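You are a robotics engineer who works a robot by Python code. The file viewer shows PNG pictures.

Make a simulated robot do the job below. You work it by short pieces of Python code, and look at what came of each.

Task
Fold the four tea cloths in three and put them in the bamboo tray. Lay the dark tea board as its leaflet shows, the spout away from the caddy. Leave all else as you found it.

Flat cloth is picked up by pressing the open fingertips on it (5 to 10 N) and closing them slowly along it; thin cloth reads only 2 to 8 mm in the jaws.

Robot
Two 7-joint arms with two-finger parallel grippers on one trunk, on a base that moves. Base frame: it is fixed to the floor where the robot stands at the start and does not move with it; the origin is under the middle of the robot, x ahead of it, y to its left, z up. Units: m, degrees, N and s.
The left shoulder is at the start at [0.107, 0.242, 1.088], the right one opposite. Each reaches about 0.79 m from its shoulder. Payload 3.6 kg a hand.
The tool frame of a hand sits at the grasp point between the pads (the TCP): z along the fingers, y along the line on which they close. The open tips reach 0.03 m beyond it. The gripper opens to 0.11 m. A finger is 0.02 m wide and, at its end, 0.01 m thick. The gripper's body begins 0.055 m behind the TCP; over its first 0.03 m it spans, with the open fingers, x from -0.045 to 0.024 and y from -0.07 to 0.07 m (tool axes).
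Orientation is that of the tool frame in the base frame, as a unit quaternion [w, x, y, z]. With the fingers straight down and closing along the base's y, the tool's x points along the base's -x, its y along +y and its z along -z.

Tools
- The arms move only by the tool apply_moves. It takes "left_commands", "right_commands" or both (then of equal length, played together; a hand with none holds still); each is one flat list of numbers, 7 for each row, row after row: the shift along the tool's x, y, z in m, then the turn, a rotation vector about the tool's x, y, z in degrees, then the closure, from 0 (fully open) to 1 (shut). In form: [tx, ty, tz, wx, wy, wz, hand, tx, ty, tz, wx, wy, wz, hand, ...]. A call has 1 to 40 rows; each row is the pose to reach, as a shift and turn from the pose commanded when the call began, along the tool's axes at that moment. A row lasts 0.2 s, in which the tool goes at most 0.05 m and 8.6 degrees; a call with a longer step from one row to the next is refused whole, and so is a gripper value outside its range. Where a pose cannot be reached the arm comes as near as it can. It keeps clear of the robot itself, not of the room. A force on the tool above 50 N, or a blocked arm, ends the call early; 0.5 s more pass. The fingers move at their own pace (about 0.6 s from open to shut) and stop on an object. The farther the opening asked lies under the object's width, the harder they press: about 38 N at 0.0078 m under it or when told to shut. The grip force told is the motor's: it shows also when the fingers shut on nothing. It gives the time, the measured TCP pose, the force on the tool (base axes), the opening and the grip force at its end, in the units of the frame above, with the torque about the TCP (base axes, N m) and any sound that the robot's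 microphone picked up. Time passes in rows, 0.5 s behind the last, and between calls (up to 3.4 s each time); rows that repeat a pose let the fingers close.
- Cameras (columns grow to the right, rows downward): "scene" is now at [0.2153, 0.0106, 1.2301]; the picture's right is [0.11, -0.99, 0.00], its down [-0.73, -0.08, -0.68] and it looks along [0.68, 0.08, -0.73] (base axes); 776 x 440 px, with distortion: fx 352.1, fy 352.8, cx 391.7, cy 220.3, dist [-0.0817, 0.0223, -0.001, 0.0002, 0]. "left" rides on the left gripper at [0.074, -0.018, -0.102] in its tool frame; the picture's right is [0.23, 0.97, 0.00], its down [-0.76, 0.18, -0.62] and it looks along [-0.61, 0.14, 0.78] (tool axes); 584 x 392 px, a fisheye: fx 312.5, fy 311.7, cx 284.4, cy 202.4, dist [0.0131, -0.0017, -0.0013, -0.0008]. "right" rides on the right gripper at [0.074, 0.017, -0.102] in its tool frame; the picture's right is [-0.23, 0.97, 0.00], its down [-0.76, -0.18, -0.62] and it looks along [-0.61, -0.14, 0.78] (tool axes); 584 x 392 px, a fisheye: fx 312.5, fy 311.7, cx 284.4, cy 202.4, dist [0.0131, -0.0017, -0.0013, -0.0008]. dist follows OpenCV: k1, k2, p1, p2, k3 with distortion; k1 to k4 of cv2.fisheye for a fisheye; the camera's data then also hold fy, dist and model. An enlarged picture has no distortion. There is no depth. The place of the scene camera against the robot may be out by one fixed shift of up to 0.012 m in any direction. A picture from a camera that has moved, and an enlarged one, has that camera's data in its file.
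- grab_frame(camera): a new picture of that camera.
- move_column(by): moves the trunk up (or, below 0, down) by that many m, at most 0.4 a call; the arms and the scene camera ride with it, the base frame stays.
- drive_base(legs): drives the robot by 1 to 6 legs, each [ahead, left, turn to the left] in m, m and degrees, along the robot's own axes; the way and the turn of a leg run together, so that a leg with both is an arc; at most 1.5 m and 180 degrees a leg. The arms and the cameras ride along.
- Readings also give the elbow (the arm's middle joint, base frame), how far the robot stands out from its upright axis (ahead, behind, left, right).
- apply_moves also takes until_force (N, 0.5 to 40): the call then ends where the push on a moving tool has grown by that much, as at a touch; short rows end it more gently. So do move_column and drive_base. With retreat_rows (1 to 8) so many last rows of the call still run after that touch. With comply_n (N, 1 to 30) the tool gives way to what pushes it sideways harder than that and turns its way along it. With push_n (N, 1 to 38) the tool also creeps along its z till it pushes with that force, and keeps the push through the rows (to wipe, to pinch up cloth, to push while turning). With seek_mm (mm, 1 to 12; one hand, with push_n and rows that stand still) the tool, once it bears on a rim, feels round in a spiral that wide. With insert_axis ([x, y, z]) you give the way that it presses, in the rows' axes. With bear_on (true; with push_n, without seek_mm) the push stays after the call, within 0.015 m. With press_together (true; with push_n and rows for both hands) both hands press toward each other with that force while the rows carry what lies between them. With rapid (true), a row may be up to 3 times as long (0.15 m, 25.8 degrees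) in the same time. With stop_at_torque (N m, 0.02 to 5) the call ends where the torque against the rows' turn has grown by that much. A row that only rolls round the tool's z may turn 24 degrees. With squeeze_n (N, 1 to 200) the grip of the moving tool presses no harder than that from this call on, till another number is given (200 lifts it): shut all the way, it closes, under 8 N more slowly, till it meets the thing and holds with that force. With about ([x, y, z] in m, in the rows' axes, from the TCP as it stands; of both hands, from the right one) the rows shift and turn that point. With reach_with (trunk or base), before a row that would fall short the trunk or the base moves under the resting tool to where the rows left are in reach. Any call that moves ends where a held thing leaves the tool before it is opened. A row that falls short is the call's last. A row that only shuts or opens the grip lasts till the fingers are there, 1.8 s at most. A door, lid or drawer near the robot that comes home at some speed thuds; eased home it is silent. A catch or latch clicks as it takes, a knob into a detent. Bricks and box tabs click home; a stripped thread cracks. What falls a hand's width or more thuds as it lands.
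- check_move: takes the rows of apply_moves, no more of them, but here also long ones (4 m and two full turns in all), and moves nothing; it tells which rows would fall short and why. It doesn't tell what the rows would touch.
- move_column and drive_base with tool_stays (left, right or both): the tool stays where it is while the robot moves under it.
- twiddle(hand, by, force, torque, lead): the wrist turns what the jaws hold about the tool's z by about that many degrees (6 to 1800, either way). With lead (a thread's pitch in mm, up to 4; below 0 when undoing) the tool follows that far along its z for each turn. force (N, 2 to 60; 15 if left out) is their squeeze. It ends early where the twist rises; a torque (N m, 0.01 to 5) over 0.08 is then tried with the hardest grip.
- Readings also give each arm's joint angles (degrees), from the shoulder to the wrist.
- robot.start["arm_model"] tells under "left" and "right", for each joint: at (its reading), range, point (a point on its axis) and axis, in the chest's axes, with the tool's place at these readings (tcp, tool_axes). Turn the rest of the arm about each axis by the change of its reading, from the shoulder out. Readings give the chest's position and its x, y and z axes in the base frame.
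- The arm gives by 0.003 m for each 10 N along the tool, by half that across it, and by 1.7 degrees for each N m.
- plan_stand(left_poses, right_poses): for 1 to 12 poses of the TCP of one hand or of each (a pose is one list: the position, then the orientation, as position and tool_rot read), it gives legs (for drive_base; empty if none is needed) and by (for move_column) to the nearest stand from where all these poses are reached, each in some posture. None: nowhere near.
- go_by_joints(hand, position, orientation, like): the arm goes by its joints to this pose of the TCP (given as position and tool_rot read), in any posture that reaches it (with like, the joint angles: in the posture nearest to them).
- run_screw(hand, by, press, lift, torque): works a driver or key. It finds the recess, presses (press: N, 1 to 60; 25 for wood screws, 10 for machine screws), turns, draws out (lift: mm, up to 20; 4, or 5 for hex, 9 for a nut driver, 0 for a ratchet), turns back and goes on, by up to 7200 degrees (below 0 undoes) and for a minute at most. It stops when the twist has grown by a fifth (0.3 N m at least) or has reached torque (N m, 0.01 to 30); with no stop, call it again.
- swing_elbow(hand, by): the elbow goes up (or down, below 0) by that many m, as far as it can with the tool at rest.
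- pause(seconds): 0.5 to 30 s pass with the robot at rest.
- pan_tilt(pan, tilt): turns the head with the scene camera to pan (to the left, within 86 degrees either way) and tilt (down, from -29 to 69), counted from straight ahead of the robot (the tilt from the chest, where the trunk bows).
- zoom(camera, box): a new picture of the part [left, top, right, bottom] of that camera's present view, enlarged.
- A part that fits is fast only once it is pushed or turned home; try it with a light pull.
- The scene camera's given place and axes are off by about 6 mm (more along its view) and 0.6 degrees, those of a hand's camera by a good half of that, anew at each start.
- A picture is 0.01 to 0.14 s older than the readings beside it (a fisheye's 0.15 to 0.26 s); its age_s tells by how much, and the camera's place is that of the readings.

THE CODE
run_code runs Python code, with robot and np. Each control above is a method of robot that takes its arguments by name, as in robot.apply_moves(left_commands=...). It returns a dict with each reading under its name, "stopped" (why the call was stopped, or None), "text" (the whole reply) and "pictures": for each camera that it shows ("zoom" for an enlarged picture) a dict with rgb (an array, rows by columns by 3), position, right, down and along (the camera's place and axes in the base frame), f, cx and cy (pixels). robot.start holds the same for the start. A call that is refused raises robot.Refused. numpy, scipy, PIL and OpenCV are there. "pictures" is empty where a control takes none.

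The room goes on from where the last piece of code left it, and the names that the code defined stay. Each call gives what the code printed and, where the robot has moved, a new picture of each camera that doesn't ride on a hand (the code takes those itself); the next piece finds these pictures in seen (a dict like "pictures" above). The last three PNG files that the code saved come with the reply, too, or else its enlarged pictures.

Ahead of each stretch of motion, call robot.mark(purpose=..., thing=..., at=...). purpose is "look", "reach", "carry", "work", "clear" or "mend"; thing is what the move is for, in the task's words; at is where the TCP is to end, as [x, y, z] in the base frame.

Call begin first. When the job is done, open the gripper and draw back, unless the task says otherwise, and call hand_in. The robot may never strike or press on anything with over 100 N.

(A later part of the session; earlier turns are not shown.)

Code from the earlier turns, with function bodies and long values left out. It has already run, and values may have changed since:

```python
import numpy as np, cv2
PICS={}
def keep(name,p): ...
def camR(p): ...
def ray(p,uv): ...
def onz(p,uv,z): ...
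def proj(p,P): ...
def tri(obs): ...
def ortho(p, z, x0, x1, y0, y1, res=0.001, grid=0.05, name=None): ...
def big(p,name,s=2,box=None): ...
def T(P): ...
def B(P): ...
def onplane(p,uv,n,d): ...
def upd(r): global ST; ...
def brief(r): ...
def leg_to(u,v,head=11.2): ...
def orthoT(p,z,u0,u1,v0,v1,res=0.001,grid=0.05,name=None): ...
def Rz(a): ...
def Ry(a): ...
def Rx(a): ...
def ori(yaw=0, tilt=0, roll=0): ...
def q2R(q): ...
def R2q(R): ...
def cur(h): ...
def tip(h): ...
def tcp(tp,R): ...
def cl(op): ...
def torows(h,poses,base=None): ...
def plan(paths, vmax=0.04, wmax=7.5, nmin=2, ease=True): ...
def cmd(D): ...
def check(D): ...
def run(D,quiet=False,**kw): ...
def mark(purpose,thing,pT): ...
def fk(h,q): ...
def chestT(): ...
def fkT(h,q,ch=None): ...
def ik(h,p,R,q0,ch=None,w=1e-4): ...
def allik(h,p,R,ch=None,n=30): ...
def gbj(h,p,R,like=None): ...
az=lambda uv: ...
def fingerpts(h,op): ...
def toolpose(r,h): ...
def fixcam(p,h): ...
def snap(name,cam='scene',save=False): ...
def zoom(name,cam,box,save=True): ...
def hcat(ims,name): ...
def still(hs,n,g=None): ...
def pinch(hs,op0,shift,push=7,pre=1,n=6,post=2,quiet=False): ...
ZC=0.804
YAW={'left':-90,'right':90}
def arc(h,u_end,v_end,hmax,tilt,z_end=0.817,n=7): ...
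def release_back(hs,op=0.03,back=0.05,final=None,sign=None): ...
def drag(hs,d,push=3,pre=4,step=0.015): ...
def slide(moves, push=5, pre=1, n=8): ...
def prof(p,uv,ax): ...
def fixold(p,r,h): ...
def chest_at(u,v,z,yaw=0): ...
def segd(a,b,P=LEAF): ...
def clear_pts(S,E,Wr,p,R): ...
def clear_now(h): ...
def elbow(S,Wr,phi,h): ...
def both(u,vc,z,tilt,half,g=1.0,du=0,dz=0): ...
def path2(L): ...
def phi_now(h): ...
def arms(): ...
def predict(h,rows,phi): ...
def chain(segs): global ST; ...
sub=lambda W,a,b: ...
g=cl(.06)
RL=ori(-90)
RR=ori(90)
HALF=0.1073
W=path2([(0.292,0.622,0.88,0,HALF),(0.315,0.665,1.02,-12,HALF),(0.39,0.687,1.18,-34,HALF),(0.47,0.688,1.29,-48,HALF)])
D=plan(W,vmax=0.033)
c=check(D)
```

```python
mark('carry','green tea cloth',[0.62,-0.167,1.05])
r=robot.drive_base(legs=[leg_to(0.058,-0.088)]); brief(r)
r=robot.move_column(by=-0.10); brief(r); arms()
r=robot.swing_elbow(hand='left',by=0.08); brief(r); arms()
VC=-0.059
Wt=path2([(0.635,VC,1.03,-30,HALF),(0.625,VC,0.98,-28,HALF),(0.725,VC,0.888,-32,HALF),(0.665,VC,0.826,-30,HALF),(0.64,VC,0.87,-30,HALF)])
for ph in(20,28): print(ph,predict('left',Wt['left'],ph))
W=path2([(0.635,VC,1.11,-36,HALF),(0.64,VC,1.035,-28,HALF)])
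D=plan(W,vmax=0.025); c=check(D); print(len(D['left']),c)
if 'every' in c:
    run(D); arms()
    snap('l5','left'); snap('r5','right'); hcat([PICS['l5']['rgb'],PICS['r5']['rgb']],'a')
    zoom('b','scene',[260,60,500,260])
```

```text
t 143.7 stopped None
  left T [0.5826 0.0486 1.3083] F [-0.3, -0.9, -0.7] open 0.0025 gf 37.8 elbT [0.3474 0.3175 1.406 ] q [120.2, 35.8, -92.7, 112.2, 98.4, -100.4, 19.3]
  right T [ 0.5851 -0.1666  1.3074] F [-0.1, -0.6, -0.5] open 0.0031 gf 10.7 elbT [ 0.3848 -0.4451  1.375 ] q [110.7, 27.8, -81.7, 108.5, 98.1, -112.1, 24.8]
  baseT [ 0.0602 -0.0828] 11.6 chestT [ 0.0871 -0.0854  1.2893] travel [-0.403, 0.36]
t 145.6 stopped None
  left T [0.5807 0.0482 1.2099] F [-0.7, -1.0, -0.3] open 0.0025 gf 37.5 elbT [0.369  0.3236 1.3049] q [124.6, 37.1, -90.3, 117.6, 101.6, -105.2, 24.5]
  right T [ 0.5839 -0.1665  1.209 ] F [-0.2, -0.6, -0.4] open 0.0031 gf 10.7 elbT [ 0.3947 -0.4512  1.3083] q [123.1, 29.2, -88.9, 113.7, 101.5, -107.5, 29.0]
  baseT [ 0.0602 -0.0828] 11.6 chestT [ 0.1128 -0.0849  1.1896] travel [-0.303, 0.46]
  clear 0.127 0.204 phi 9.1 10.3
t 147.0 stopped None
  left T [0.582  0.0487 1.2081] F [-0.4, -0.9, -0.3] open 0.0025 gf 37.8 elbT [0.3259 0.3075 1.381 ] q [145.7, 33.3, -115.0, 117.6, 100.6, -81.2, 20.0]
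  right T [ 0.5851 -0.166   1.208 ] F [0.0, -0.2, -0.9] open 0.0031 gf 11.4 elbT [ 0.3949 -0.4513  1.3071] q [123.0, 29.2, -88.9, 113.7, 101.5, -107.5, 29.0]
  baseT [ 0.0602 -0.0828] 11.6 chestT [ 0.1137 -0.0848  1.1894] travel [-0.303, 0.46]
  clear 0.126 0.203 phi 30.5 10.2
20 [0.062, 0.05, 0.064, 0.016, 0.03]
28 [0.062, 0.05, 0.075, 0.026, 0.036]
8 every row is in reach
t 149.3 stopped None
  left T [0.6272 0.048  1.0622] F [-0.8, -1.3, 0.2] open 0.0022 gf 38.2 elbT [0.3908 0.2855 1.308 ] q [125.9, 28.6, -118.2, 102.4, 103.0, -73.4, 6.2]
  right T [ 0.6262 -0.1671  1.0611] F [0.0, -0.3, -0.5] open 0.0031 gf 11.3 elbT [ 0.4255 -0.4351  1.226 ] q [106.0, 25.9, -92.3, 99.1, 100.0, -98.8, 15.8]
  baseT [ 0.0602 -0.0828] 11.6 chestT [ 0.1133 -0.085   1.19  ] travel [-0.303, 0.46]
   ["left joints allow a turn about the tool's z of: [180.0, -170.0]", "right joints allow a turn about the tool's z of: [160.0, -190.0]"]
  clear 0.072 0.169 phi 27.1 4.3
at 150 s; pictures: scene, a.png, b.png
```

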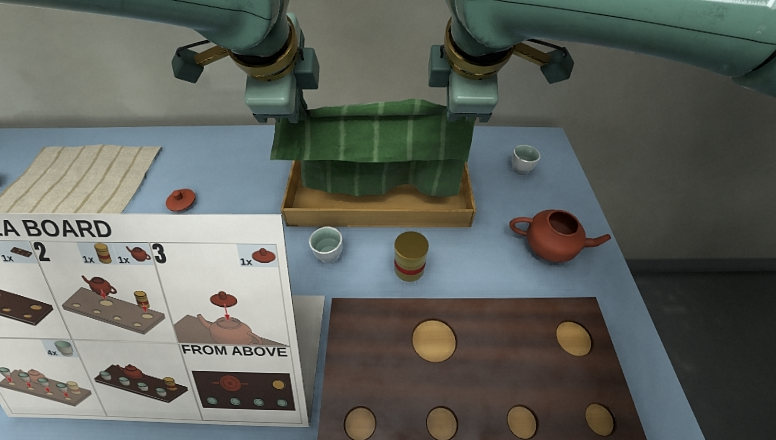

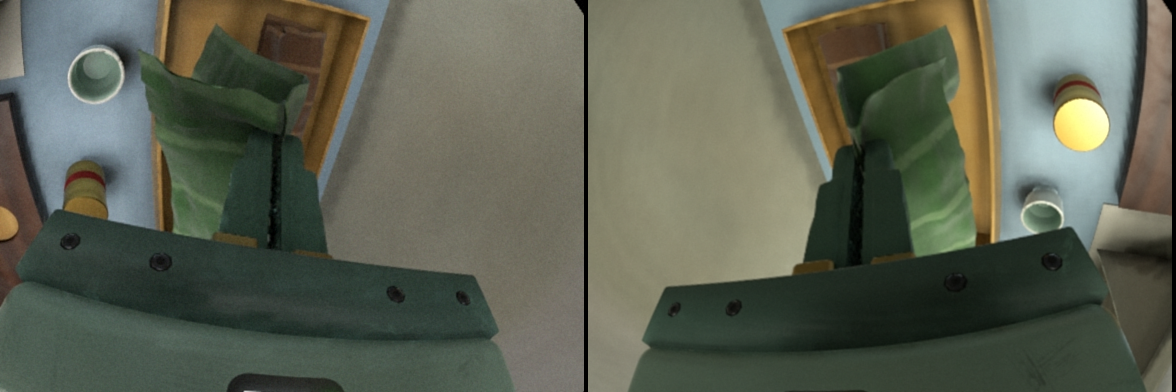

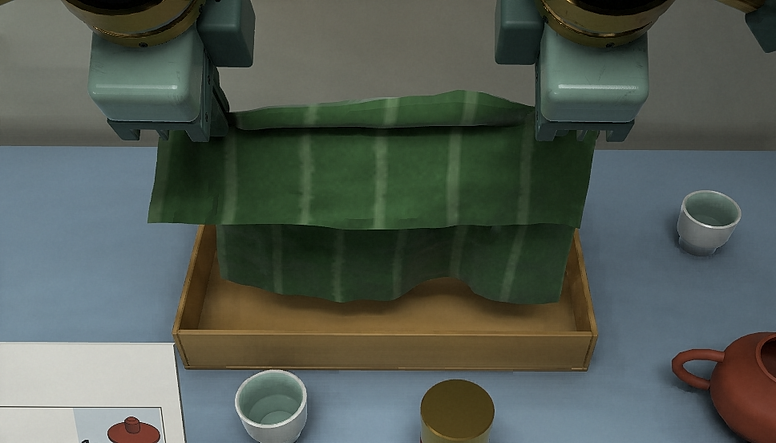

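```python
for nm,obs in [('longL',[(PICS['b'],(221,277)),(PICS['l5'],(217,25))]),('longR',[(PICS['b'],(558,302)),(PICS['r5'],(357,26))]),('flapL',[(PICS['b'],(148,222)),(PICS['l5'],(139,51))]),('flapR',[(PICS['b'],(580,228)),(PICS['r5'],(358,58))])]:
    X,e=tri(obs); print(nm,T(X),np.round(e,4))
print(tip('left'),tip('right'))
print(T(onz(PICS['b'],[(221,277),(290,295),(350,302),(400,298),(445,277),(500,302),(558,302)],0.862)))
print('tray',T(onz(PICS['b'],[(181,331),(590,334)],0.848)))
```

```text
longL [0.6616 0.0783 0.8659] [0.0006 0.0006]
longR [ 0.6475 -0.1995  0.8542] [0.0011 0.0011]
flapL [0.5818 0.0841 0.9987] [0.0003 0.0003]
flapR [ 0.6166 -0.1958  0.9634] [0.0001 0.0001]
[0.6414 0.048  1.0358] [ 0.6403 -0.1671  1.0347]
[[ 0.666   0.0793  0.862 ]
 [ 0.646   0.0197  0.862 ]
 [ 0.6386 -0.0298  0.862 ]
 [ 0.6432 -0.0702  0.862 ]
 [ 0.667  -0.1073  0.862 ]
 [ 0.6393 -0.1514  0.862 ]
 [ 0.6395 -0.1984  0.862 ]]
tray [[ 0.6189  0.1069  0.848 ]
 [ 0.6176 -0.2239  0.848 ]]
at 150 s; pictures: none, as the robot has not moved
```

```python
VC=-0.058
W=path2([(0.705,VC,1.015,-28,HALF),(0.722,VC,0.992,-28,HALF),(0.715,VC,0.980,-27,HALF),(0.67,VC,0.935,-21,HALF),(0.626,VC,0.891,-16,HALF)])
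D=chain([(sub(W,0,2),dict(vmax=0.016)),(sub(W,2,5),dict(vmax=0.013))]); c=check(D); print(len(D['left']),c,min(predict('left',D['left'],25)))
W2=path2([(0.665,VC,0.868,-13,HALF),(0.71,VC,0.826,-10,HALF),(0.755,VC,0.831,-20,HALF)]); print(predict('left',W2['left'],25))
if 'every' in c:
    mark('work','green tea cloth',W['right'][-1][0]); run(D); arms()
    snap('l5','left'); snap('r5','right'); hcat([PICS['l5']['rgb'],PICS['r5']['rgb']],'a')
    zoom('b','scene',[260,80,500,260])
```

```text
20 every row is in reach 0.076
[0.077, 0.045, 0.037]
t 155.2 stopped None
  left T [0.6174 0.0497 0.9195] F [0.1, -1.2, -0.1] open 0.0022 gf 38.0 elbT [0.4213 0.2694 1.2268] q [109.2, 25.3, -120.8, 93.7, 100.2, -67.1, -0.1]
  right T [ 0.6171 -0.1649  0.9192] F [0.2, 0.5, -0.5] open 0.0031 gf 11.0 elbT [ 0.4307 -0.4195  1.144 ] q [90.7, 22.9, -94.6, 89.9, 94.7, -91.5, 8.2]
  baseT [ 0.0602 -0.0828] 11.6 chestT [ 0.1139 -0.0848  1.1888] travel [-0.303, 0.46]
   ["left joints allow a turn about the tool's z of: [170.0, -180.0]", "right joints allow a turn about the tool's z of: [160.0, -180.0]"]
  clear 0.076 0.176 phi 25.8 0.7
at 156 s; pictures: scene, a.png, b.png
```

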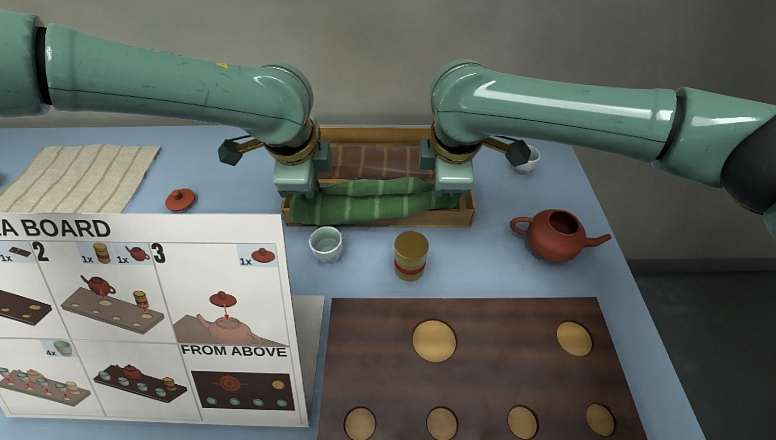

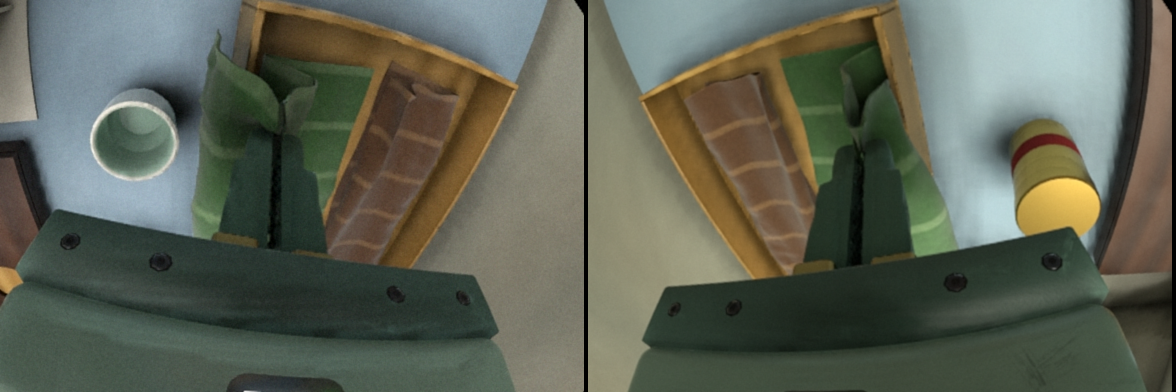

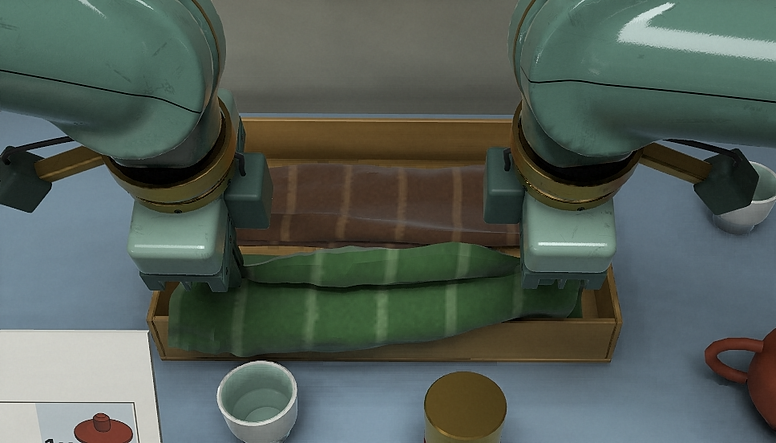

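```python
print(T(onz(PICS['l5'],[(373,69),(356,140)],0.812)),T(onz(PICS['r5'],[(194,60),(215,140)],0.812)))
W=path2([(0.66,VC,0.874,-13,HALF),(0.69,VC,0.85,-11,HALF),(0.707,VC,0.826,-10,HALF)])
D=plan(W,vmax=0.012); c=check(D); print(c)
if 'every' in c:
    mark('work','green tea cloth',W['right'][-1][0]); run(D); arms()
    snap('l5','left'); snap('r5','right'); hcat([PICS['l5']['rgb'],PICS['r5']['rgb']],'a')
    zoom('b','scene',[260,80,500,260])
```

```text
[[0.7192 0.0818 0.812 ]
 [0.7278 0.0182 0.812 ]] [[ 0.7057 -0.209   0.812 ]
 [ 0.7134 -0.139   0.812 ]]
every row is in reach
t 159.0 stopped None
  left T [0.7016 0.0497 0.8549] F [0.2, -1.1, 0.6] open 0.0022 gf 38.0 elbT [0.44   0.1932 1.1482] q [93.4, 11.2, -114.5, 51.3, 114.6, -70.0, -29.1]
  right T [ 0.702  -0.1655  0.8561] F [-0.4, 0.8, -0.4] open 0.0031 gf 10.6 elbT [ 0.4368 -0.3271  1.105 ] q [83.1, 5.8, -89.2, 45.3, 97.3, -84.8, -23.0]
  baseT [ 0.0602 -0.0828] 11.6 chestT [ 0.1138 -0.0849  1.1895] travel [-0.303, 0.46]
   ["left joints allow a turn about the tool's z of: [140.0, -210.0]", "right joints allow a turn about the tool's z of: [200.0, -150.0]"]
  clear 0.041 0.243 phi 21.5 -5.0
at 159 s; pictures: scene, a.png, b.png
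```

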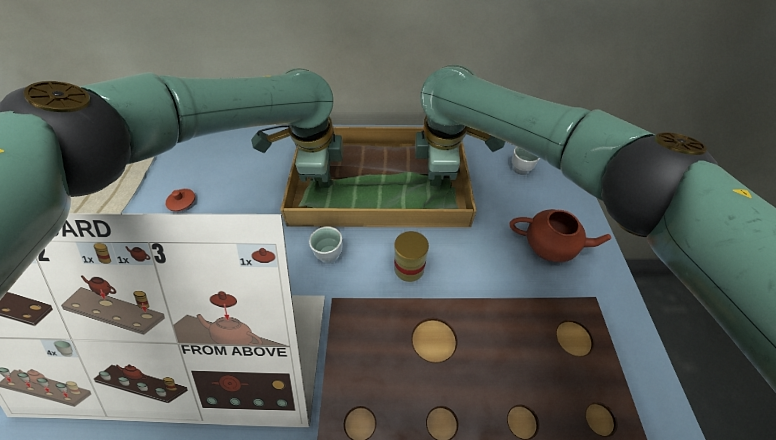

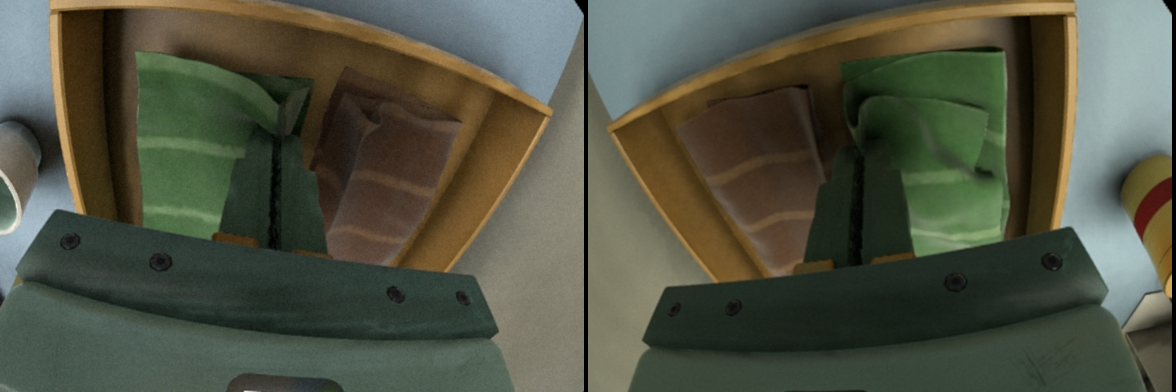

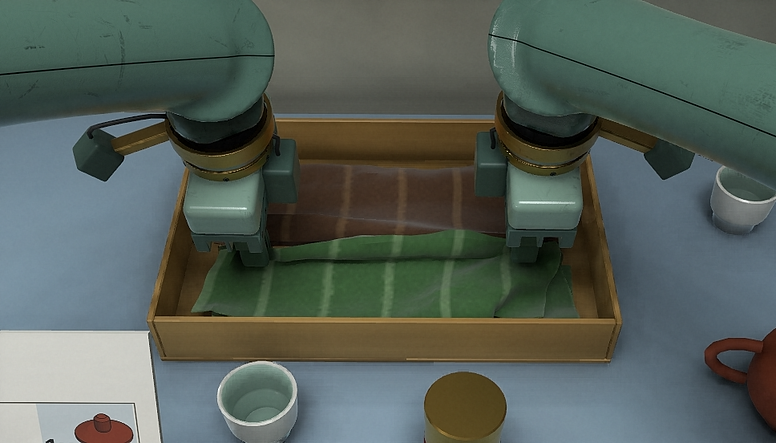

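```python
g=cl(0.02)
W=path2([(0.712,VC,0.828,-11,HALF,g),(0.730,VC,0.830,-14,HALF,g),(0.750,VC,0.833,-18,HALF,g),(0.755,VC,0.865,-20,HALF,g),(0.725,VC,0.97,-22,HALF+0.03,g),(0.66,VC,1.08,-25,HALF+0.06,g)])
print(predict('left',W['left'],20))
D=chain([(sub(W,0,1),dict(vmax=0.01,nmin=3,ease=False)),(sub(W,1,4),dict(vmax=0.013,ease=False)),(sub(W,4,6),dict(vmax=0.035))])
c=check(D); print(len(D['left']),c)
if 'every' in c:
    mark('clear','green tea cloth',W['right'][-1][0]); run(D); arms()
    Z=zoom('b','scene',[270,100,490,240]); orthoT(Z,0.816,0.6,0.88,-0.26,0.14,res=0.0005,grid=0.02,name='c')
    a=zoom('a1','left',[130,10,350,230],False); b=zoom('b1','right',[210,20,430,240],False); hcat([a['rgb'],b['rgb']],'a')
```

```text
[0.039, 0.035, 0.032, 0.052, 0.127, 0.116]
18 every row is in reach
t 163.2 stopped None
  left T [0.6479 0.1091 1.1082] F [-0.4, -0.4, -0.3] open 0.0202 gf 0.0 elbT [0.37   0.3183 1.311 ] q [128.4, 35.5, -115.5, 94.9, 115.4, -79.5, -10.0]
  right T [ 0.6475 -0.2251  1.1071] F [0.2, -0.2, -0.2] open 0.0199 gf 0.1 elbT [ 0.4082 -0.4652  1.246 ] q [110.5, 32.0, -90.0, 93.6, 110.0, -101.2, 3.7]
  baseT [ 0.0602 -0.0828] 11.6 chestT [ 0.1138 -0.085   1.1895] travel [-0.303, 0.46]
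   ["left joints allow a turn about the tool's z of: [170.0, -190.0]", "right joints allow a turn about the tool's z of: [190.0, -180.0]"]
  clear 0.117 0.242 phi 22.1 2.7
at 163 s; pictures: scene, b.png, c.png, a.png
```

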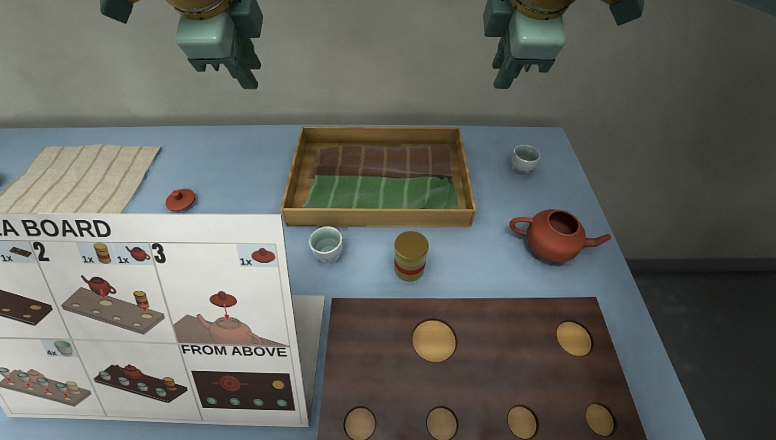

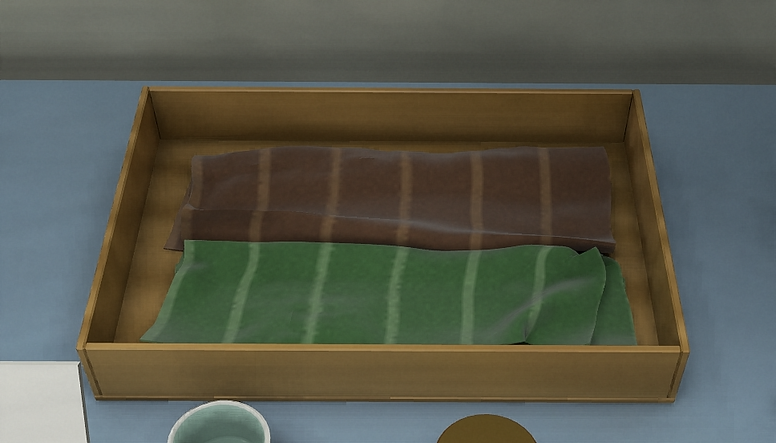

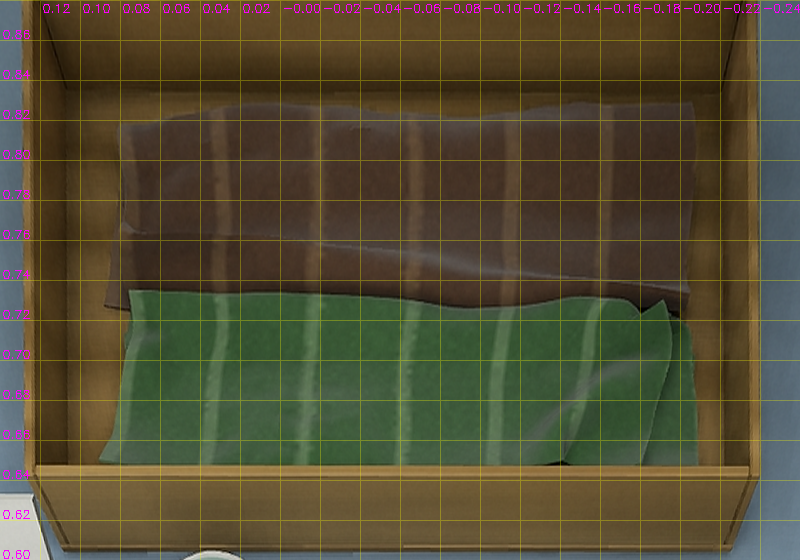

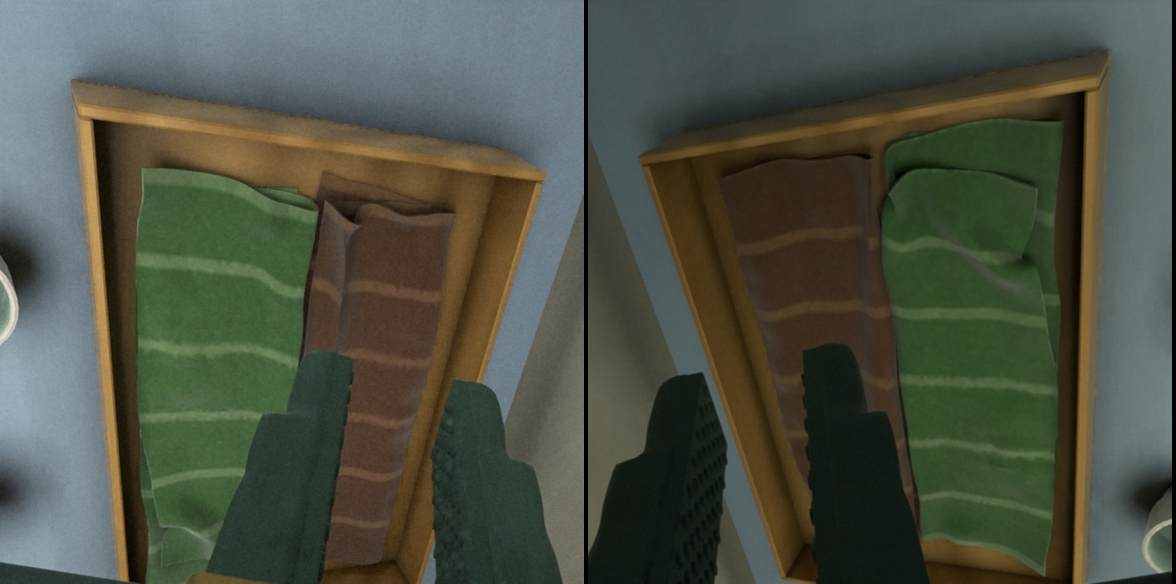

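```python
for vb in(0.64,0.68,0.72):
    c,C=chest_at(0.05,vb,1.19); out=[]
    for h,tp in(('left',[0.63,0.728,0.803]),('right',[0.63,0.505,0.803])):
        R=ori(YAW[h]); p=tcp(tp,R); Wr=p-R[:,2]*0.19; S_=c+C@np.array([0.0192,0.2416*(1 if h=='left' else -1),0])
        out.append((round(float(np.linalg.norm(Wr-S_)),3),[round(float(clear_pts(S_,elbow(S_,Wr,ph,h),Wr,p,R)),3) for ph in(0,15,28)]))
    print(vb,out)
mark('reach','beige tea cloth',[0.64,0.53,1.1])
r=robot.drive_base(legs=[leg_to(0.048,0.68)]); brief(r); arms()
Z=zoom('b','scene',[280,110,560,290]); orthoT(Z,ZC,0.48,0.90,0.40,0.86,res=0.0005,grid=0.02,name='c');
```

```text
0.64 [(0.551, [0.286, 0.286, 0.286]), (0.539, [-0.005, 0.023, 0.042])]
0.68 [(0.563, [0.286, 0.286, 0.286]), (0.533, [-0.007, 0.021, 0.041])]
0.72 [(0.578, [0.286, 0.286, 0.286]), (0.529, [-0.01, 0.018, 0.039])]
t 168.1 stopped None
  left T [0.6383 0.8644 1.1081] F [-0.5, -0.8, -0.1] open 0.0202 gf 0.1 elbT [0.3619 1.0752 1.311 ] q [128.4, 35.5, -115.5, 94.8, 115.5, -79.5, -10.1]
  right T [0.6354 0.5303 1.1072] F [0.0, -0.4, -0.3] open 0.0199 gf 0.0 elbT [0.3951 0.2916 1.2459] q [110.5, 32.0, -90.0, 93.4, 110.1, -101.2, 3.6]
  baseT [0.0506 0.6752] 11.2 chestT [0.1023 0.6747 1.1894] travel [-0.303, 0.46]
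  clear 0.39 0.131 phi 22.0 2.7
at 168 s; pictures: scene, b.png, c.png
```

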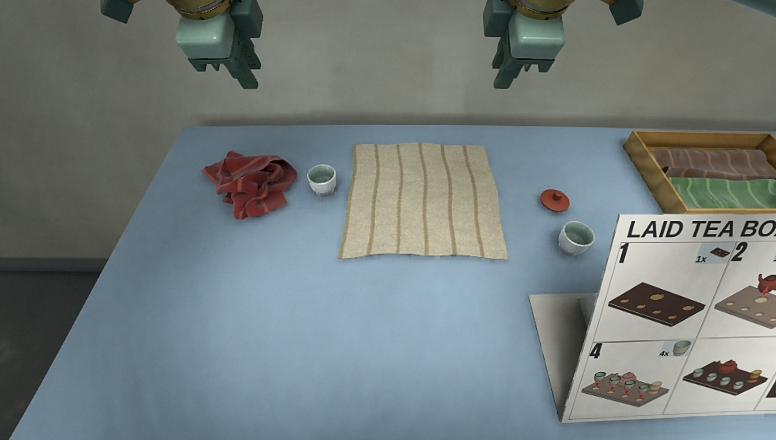

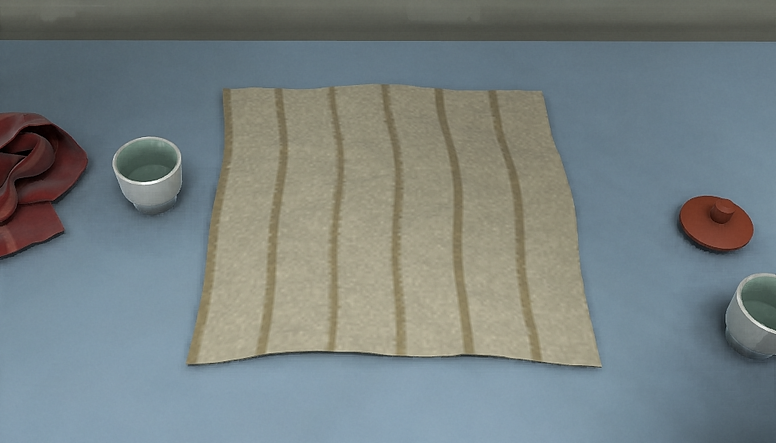

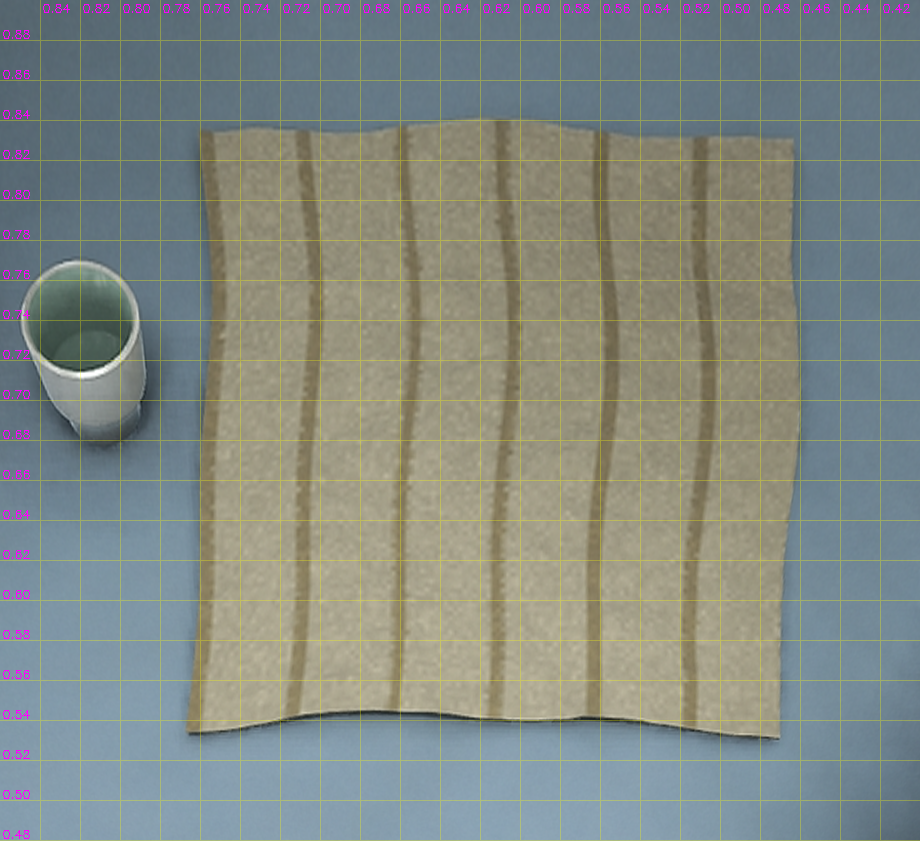

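```python
mark('reach','beige tea cloth',[0.626,0.501,0.885])
r=robot.swing_elbow(hand='right',by=0.10); upd(r); arms()
g=cl(.06); RL=ori(-90); RR=ori(90)
W={'left':[(tcp([0.635,0.76,0.97],ori(-90,-10)),ori(-90,-10),g),(tcp([0.630,0.725,0.855],RL),RL,g)],
   'right':[(tcp([0.632,0.507,0.97],ori(90,-10)),ori(90,-10),g),(tcp([0.626,0.501,0.855],RR),RR,g)]}
D=plan(W,vmax=0.03); c=check(D); print(c,predict('right',D['right'],15))
if 'every' in c:
    run(D); arms()
    snap('l5','left'); snap('r5','right'); hcat([PICS['l5']['rgb'],PICS['r5']['rgb']],'a')
    hcat([orthoT(PICS['l5'],ZC,0.50,0.86,0.60,0.80,res=0.0005,grid=0.02),orthoT(PICS['r5'],ZC,0.50,0.86,0.42,0.62,res=0.0005,grid=0.02)],'c')
```

```text
clear 0.389 0.131 phi 22.2 35.2
every row is in reach [0.127, 0.118, 0.109, 0.102, 0.098, 0.097, 0.099, 0.093, 0.075, 0.058, 0.052]
t 172.1 stopped None
  left T [0.63   0.7247 0.8856] F [-0.1, 0.0, 0.4] open 0.0594 gf 0.1 elbT [0.4351 0.9152 1.1739] q [98.1, 4.8, -115.3, 57.7, 127.3, -81.4, -16.3]
  right T [0.6262 0.5014 0.8849] F [0.1, -0.2, 0.1] open 0.0599 gf 0.0 elbT [0.4198 0.3389 1.1969] q [103.1, 21.9, -121.7, 71.4, 125.9, -74.8, -24.4]
  baseT [0.0505 0.6752] 11.2 chestT [0.1023 0.6746 1.1901] travel [-0.303, 0.46]
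   ["left joints allow a turn about the tool's z of: [160.0, -200.0]", "right joints allow a turn about the tool's z of: [210.0, -160.0]"]
  clear 0.273 0.071 phi 22.7 27.8
at 172 s; pictures: scene, a.png, c.png
```

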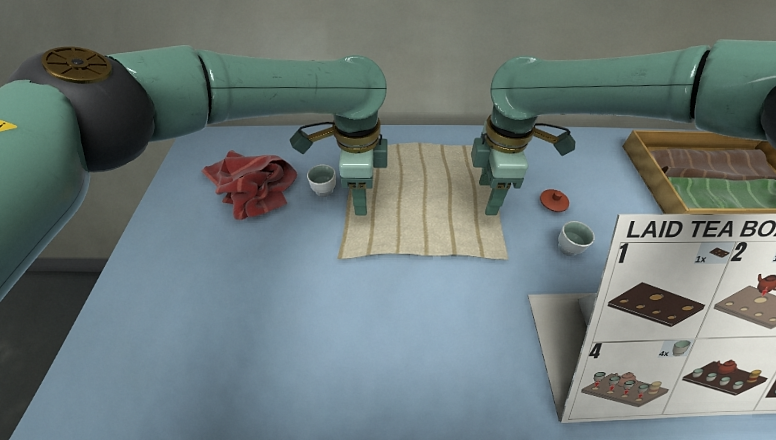

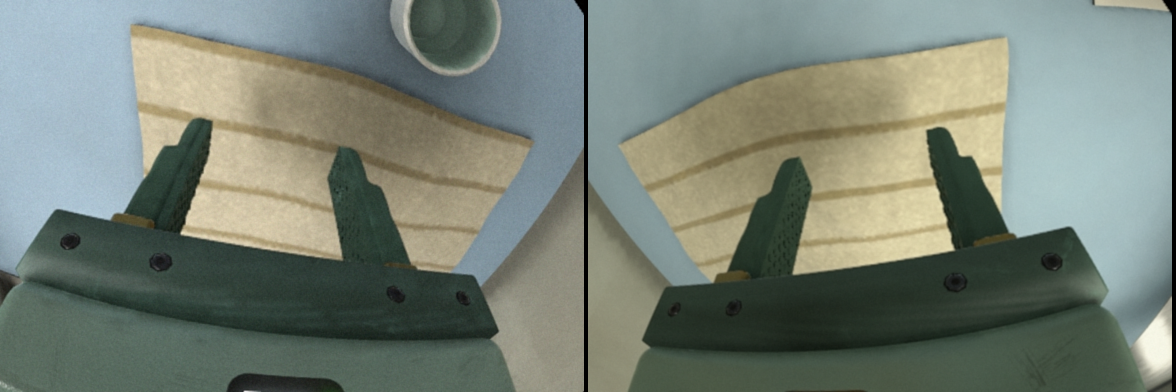

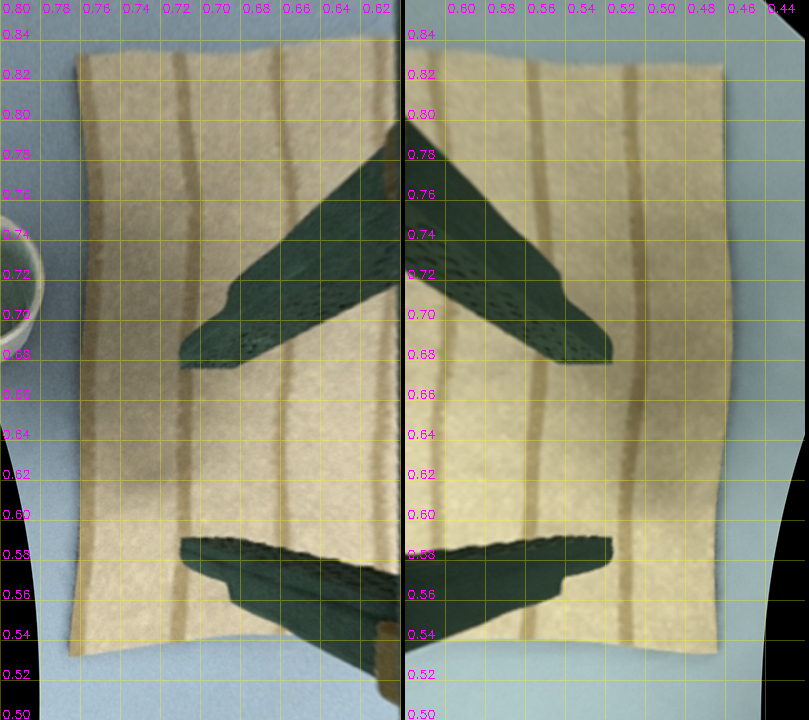

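```python
D=plan({'left':[(tcp([0.632,0.726,0.810],RL),RL,g)],'right':[(tcp([0.629,0.497,0.809],RR),RR,g)]},vmax=0.015)
run(D,quiet=True); arms(); mark('work','beige tea cloth',[0.629,0.497,0.83])
r=pinch(['left','right'],0.06,[0,0,0],pre=6,n=10); arms()
snap('l5','left'); snap('r5','right'); hcat([PICS['l5']['rgb'],PICS['r5']['rgb']],'a')
```

```text
clear 0.285 0.041 phi 20.9 26.9
t 179.3 stopped None
  left T [0.632  0.7248 0.8324] F [0.6, -2.7, 7.3] open 0.0025 gf 34.0 elbT [0.4304 0.9027 1.1351] q [90.9, 2.5, -114.8, 50.6, 122.0, -77.2, -20.4]
  right T [0.6294 0.4983 0.8287] F [0.4, 1.9, 7.0] open 0.007 gf 26.7 elbT [0.4206 0.3481 1.1552] q [95.1, 20.1, -120.3, 64.5, 121.3, -70.5, -28.9]
  baseT [0.0506 0.6752] 11.2 chestT [0.1013 0.6744 1.19  ] travel [-0.303, 0.46]
   ["left joints allow a turn about the tool's z of: [150.0, -200.0]", "right joints allow a turn about the tool's z of: [210.0, -150.0]"]
  clear 0.285 0.033 phi 20.3 26.2
at 179 s; pictures: scene, a.png
```

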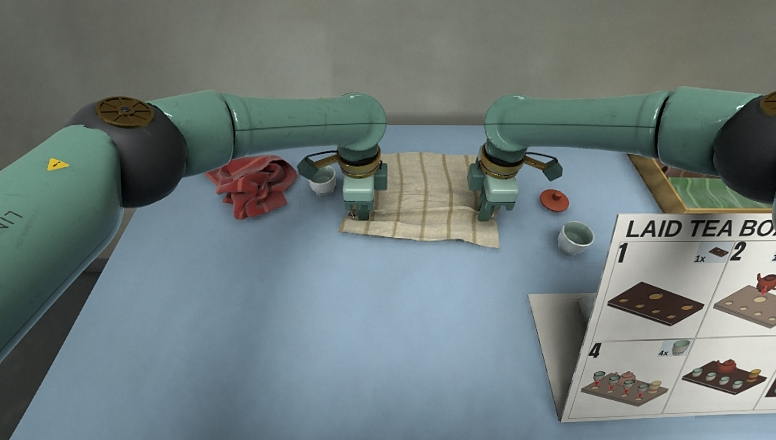

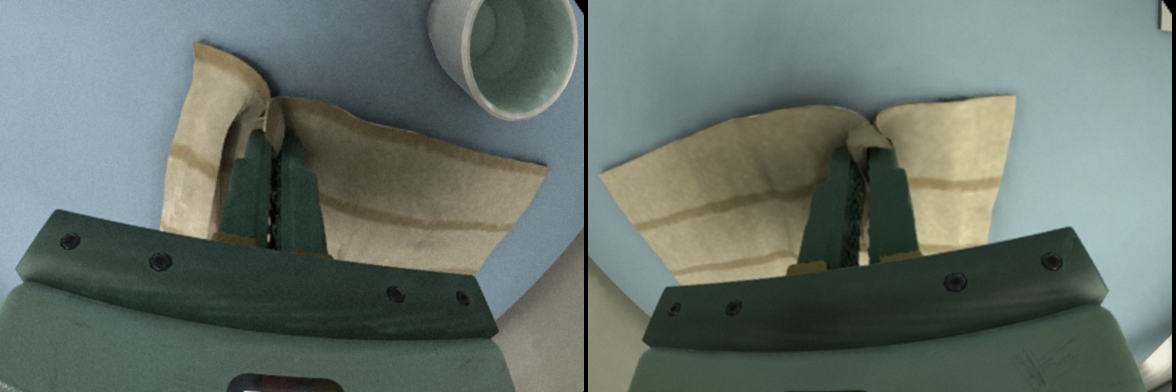

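```python
HALF=0.1127
W=path2([(0.645,0.6115,0.89,-5,HALF),(0.675,0.6115,1.0,-26,HALF),(0.685,0.625,1.07,-36,HALF),(0.69,0.695,1.11,-42,HALF)])
D=plan(W,vmax=0.03); c=check(D); print(len(D['left']),c,predict('right',D['right'],22))
if 'every' in c:
    mark('carry','beige tea cloth',W['right'][-1][0]); r=run(D); arms()
    snap('l5','left'); snap('r5','right'); hcat([PICS['l5']['rgb'],PICS['r5']['rgb']],'a')
    zoom('b','scene',[240,20,520,200])
```

```text
14 every row is in reach [0.032, 0.048, 0.066, 0.084, 0.1, 0.114, 0.113, 0.113, 0.117, 0.126, 0.136, 0.152, 0.171, 0.179]
t 182.6 stopped None
  left T [0.6731 0.808  1.1285] F [0.5, -3.2, -0.6] open 0.0022 gf 33.7 elbT [0.3779 1.0382 1.32  ] q [128.3, 28.0, -115.8, 95.8, 94.7, -71.2, 3.9]
  right T [0.6721 0.583  1.1287] F [-0.2, 1.7, -0.6] open 0.0028 gf 11.8 elbT [0.3861 0.3486 1.3311] q [129.4, 20.1, -117.5, 92.2, 96.8, -70.4, 7.2]
  baseT [0.0506 0.6752] 11.2 chestT [0.1025 0.6742 1.1897] travel [-0.303, 0.46]
   ["left joints allow a turn about the tool's z of: [170.0, -170.0]", "right joints allow a turn about the tool's z of: [170.0, -180.0]"]
  clear 0.345 0.179 phi 26.1 31.1
at 183 s; pictures: scene, a.png, b.png
```

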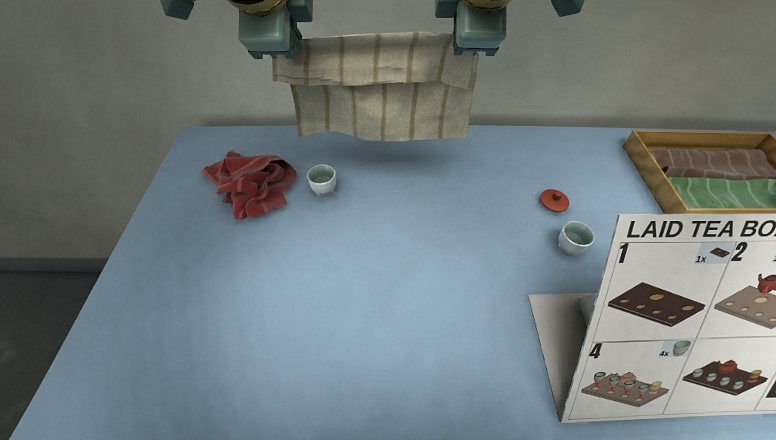

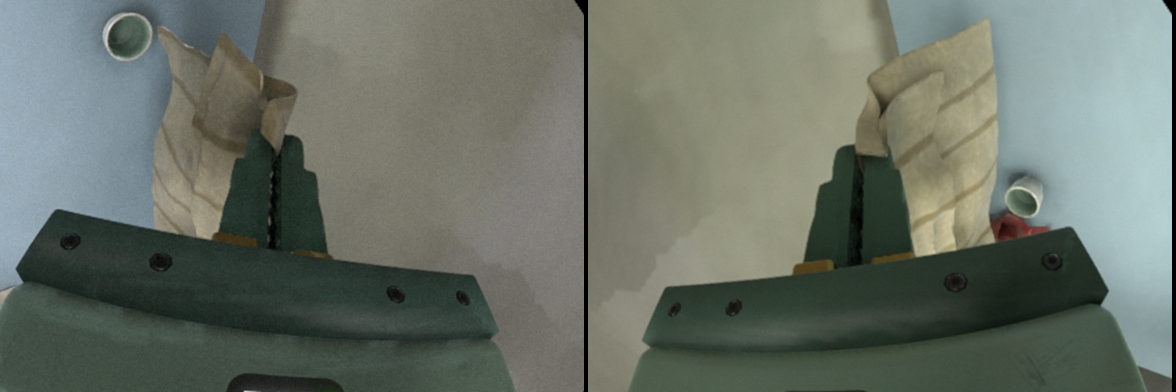

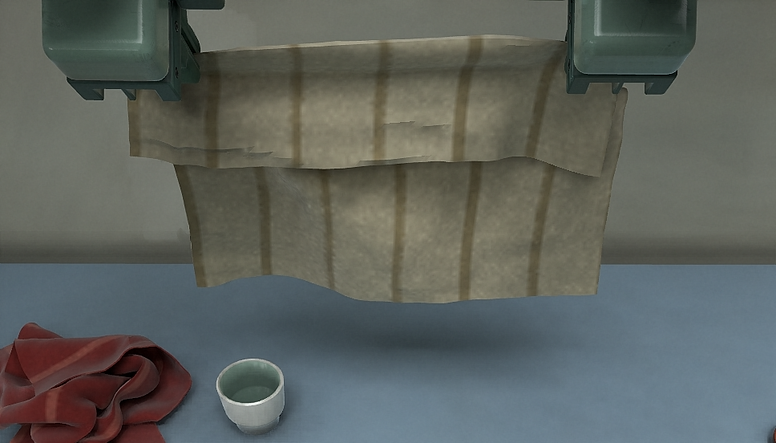

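```python
mark('carry','beige tea cloth',[0.71,-0.171,1.06])
r=robot.drive_base(legs=[leg_to(0.058,-0.088)]); brief(r); arms()
VC=-0.058; HALF=0.1118
W=path2([(0.725,VC,1.04,-40,HALF)])
D=plan(W,vmax=0.02); c=check(D); print(c)
if 'every' in c:
    run(D); arms()
    snap('l5','left'); snap('r5','right'); hcat([PICS['l5']['rgb'],PICS['r5']['rgb']],'a')
    zoom('b','scene',[270,60,490,240])
```

```text
t 188.2 stopped None
  left T [0.6794 0.0523 1.1282] F [-0.1, -2.9, 0.1] open 0.0022 gf 34.3 elbT [0.3841 0.2818 1.3198] q [128.3, 27.9, -115.9, 95.7, 94.8, -71.3, 4.0]
  right T [ 0.6791 -0.1723  1.1274] F [0.1, 1.4, -0.5] open 0.0028 gf 11.3 elbT [ 0.3943 -0.4073  1.331 ] q [129.3, 20.1, -117.5, 92.2, 96.8, -70.4, 7.1]
  baseT [ 0.0569 -0.0828] 11.2 chestT [ 0.1092 -0.0829  1.1895] travel [-0.303, 0.46]
  clear 0.134 0.212 phi 26.1 31.1
every row is in reach
t 190.2 stopped None
  left T [0.7058 0.0527 1.0635] F [0.2, -1.4, -0.3] open 0.0022 gf 33.3 elbT [0.4052 0.2704 1.2801] q [119.4, 25.8, -116.6, 89.5, 88.0, -66.0, 2.1]
  right T [ 0.7058 -0.1701  1.0629] F [0.0, 0.6, -0.4] open 0.0028 gf 11.8 elbT [ 0.4162 -0.3945  1.289 ] q [120.4, 17.4, -118.6, 85.6, 90.2, -65.8, 5.8]
  baseT [ 0.0569 -0.0828] 11.2 chestT [ 0.1093 -0.0834  1.1895] travel [-0.303, 0.46]
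   ["left joints allow a turn about the tool's z of: [170.0, -170.0]", "right joints allow a turn about the tool's z of: [160.0, -170.0]"]
  clear 0.139 0.214 phi 25.1 29.7
at 191 s; pictures: scene, a.png, b.png
```

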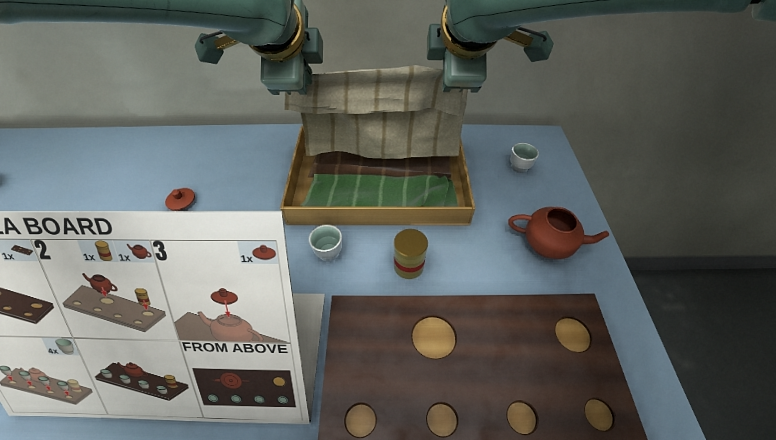

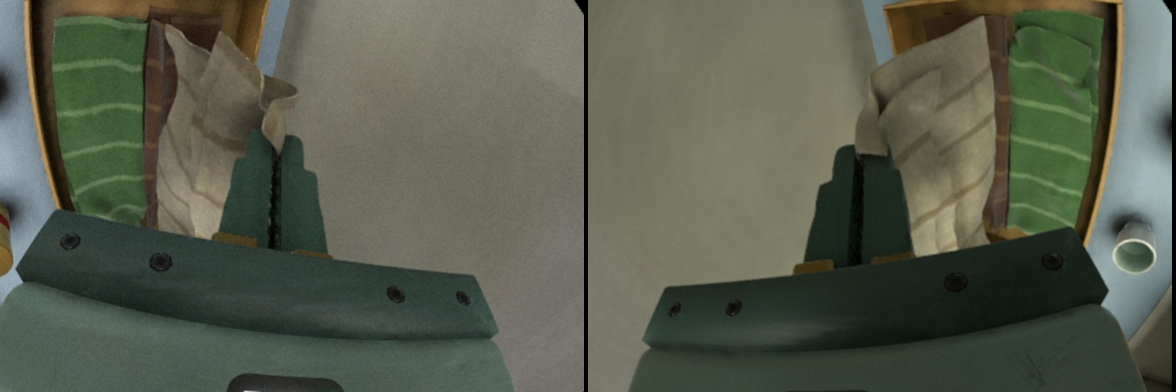

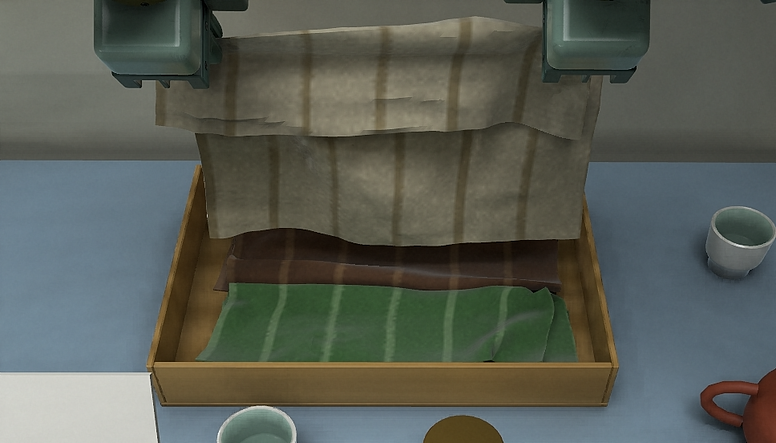

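```python
for nm,obs in [('longL',[(PICS['b'],(210,237)),(PICS['l5'],(164,24))]),('longR',[(PICS['b'],(579,238)),(PICS['r5'],(396,16))]),('flapL',[(PICS['b'],(156,124)),(PICS['l5'],(219,31))]),('flapR',[(PICS['b'],(580,139)),(PICS['r5'],(352,69))]),
               ('green crease L',[(PICS['b'],(230,284)),(PICS['l5'],(149,25))]),('green R',[(PICS['b'],(546,288)),(PICS['r5'],(426,29))]),('brown hem L',[(PICS['b'],(214,290)),(PICS['l5'],(150,6))])]:
    X,e=tri(obs); print(nm,T(X),np.round(e,4))
print(tip('left'),tip('right'))
print(T(onz(PICS['b'],[(210,237),(280,228),(350,243),(410,246),(480,241),(579,238)],0.868)))
print('tray',T(onz(PICS['b'],[(154,363),(612,364)],0.848)))
```

```text
longL [0.7312 0.0809 0.8696] [0.0004 0.0004]
longR [ 0.7287 -0.2113  0.8709] [0.0003 0.0003]
flapL [0.7234 0.0957 0.9782] [0.0003 0.0003]
flapR [ 0.7183 -0.1948  0.9709] [0.001 0.001]
green crease L [0.7335 0.073  0.8171] [0.0015 0.0015]
green R [ 0.7186 -0.1911  0.8246] [0.0019 0.0019]
brown hem L [0.7371 0.0904 0.8052] [0.0001 0.0001]
[0.725  0.0526 1.0405] [ 0.7251 -0.1701  1.0399]
[[ 0.7333  0.0812  0.868 ]
 [ 0.744   0.0267  0.868 ]
 [ 0.7263 -0.0303  0.868 ]
 [ 0.7229 -0.0777  0.868 ]
 [ 0.7287 -0.1331  0.868 ]
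 [ 0.7322 -0.2118  0.868 ]]
tray [[ 0.6194  0.1089  0.848 ]
 [ 0.6185 -0.2256  0.848 ]]
at 191 s; pictures: none, as the robot has not moved
```

```python
VC=-0.054
W=path2([(0.729,VC,0.995,-40,HALF),(0.738,VC,0.978,-40,HALF),(0.779,VC,0.935,-42,HALF),(0.819,VC,0.892,-44,HALF)])
D=plan(W,vmax=0.013); c=check(D); print(c,min(predict('left',D['left'],22)))
if 'every' in c:
    mark('work','beige tea cloth',W['right'][-1][0]); run(D); arms()
    snap('l5','left'); snap('r5','right'); hcat([PICS['l5']['rgb'],PICS['r5']['rgb']],'a')
    zoom('b','scene',[270,80,490,240])
    W=path2([(0.791,VC,0.867,-38,HALF),(0.757,VC,0.833,-30,HALF)]); print(predict('left',W['left'],phi_now('left')-2))
```

```text
every row is in reach 0.047
t 194.4 stopped None
  left T [0.7988 0.0581 0.9132] F [-0.6, -2.0, -0.6] open 0.0022 gf 34.3 elbT [0.4381 0.1996 1.159 ] q [95.9, 12.4, -117.4, 52.9, 73.0, -43.7, -12.3]
  right T [ 0.7977 -0.1657  0.9139] F [-0.2, 0.6, -0.5] open 0.0028 gf 11.8 elbT [ 0.4409 -0.3166  1.155 ] q [95.5, 3.1, -119.6, 46.0, 77.3, -45.5, -10.3]
  baseT [ 0.0569 -0.0828] 11.2 chestT [ 0.1096 -0.0837  1.1882] travel [-0.303, 0.46]
   ["left joints allow a turn about the tool's z of: [160.0, -200.0]", "right joints allow a turn about the tool's z of: [190.0, -160.0]"]
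  clear 0.052 0.24 phi 24.7 26.9
[0.045, 0.035]
at 194 s; pictures: scene, a.png, b.png
```

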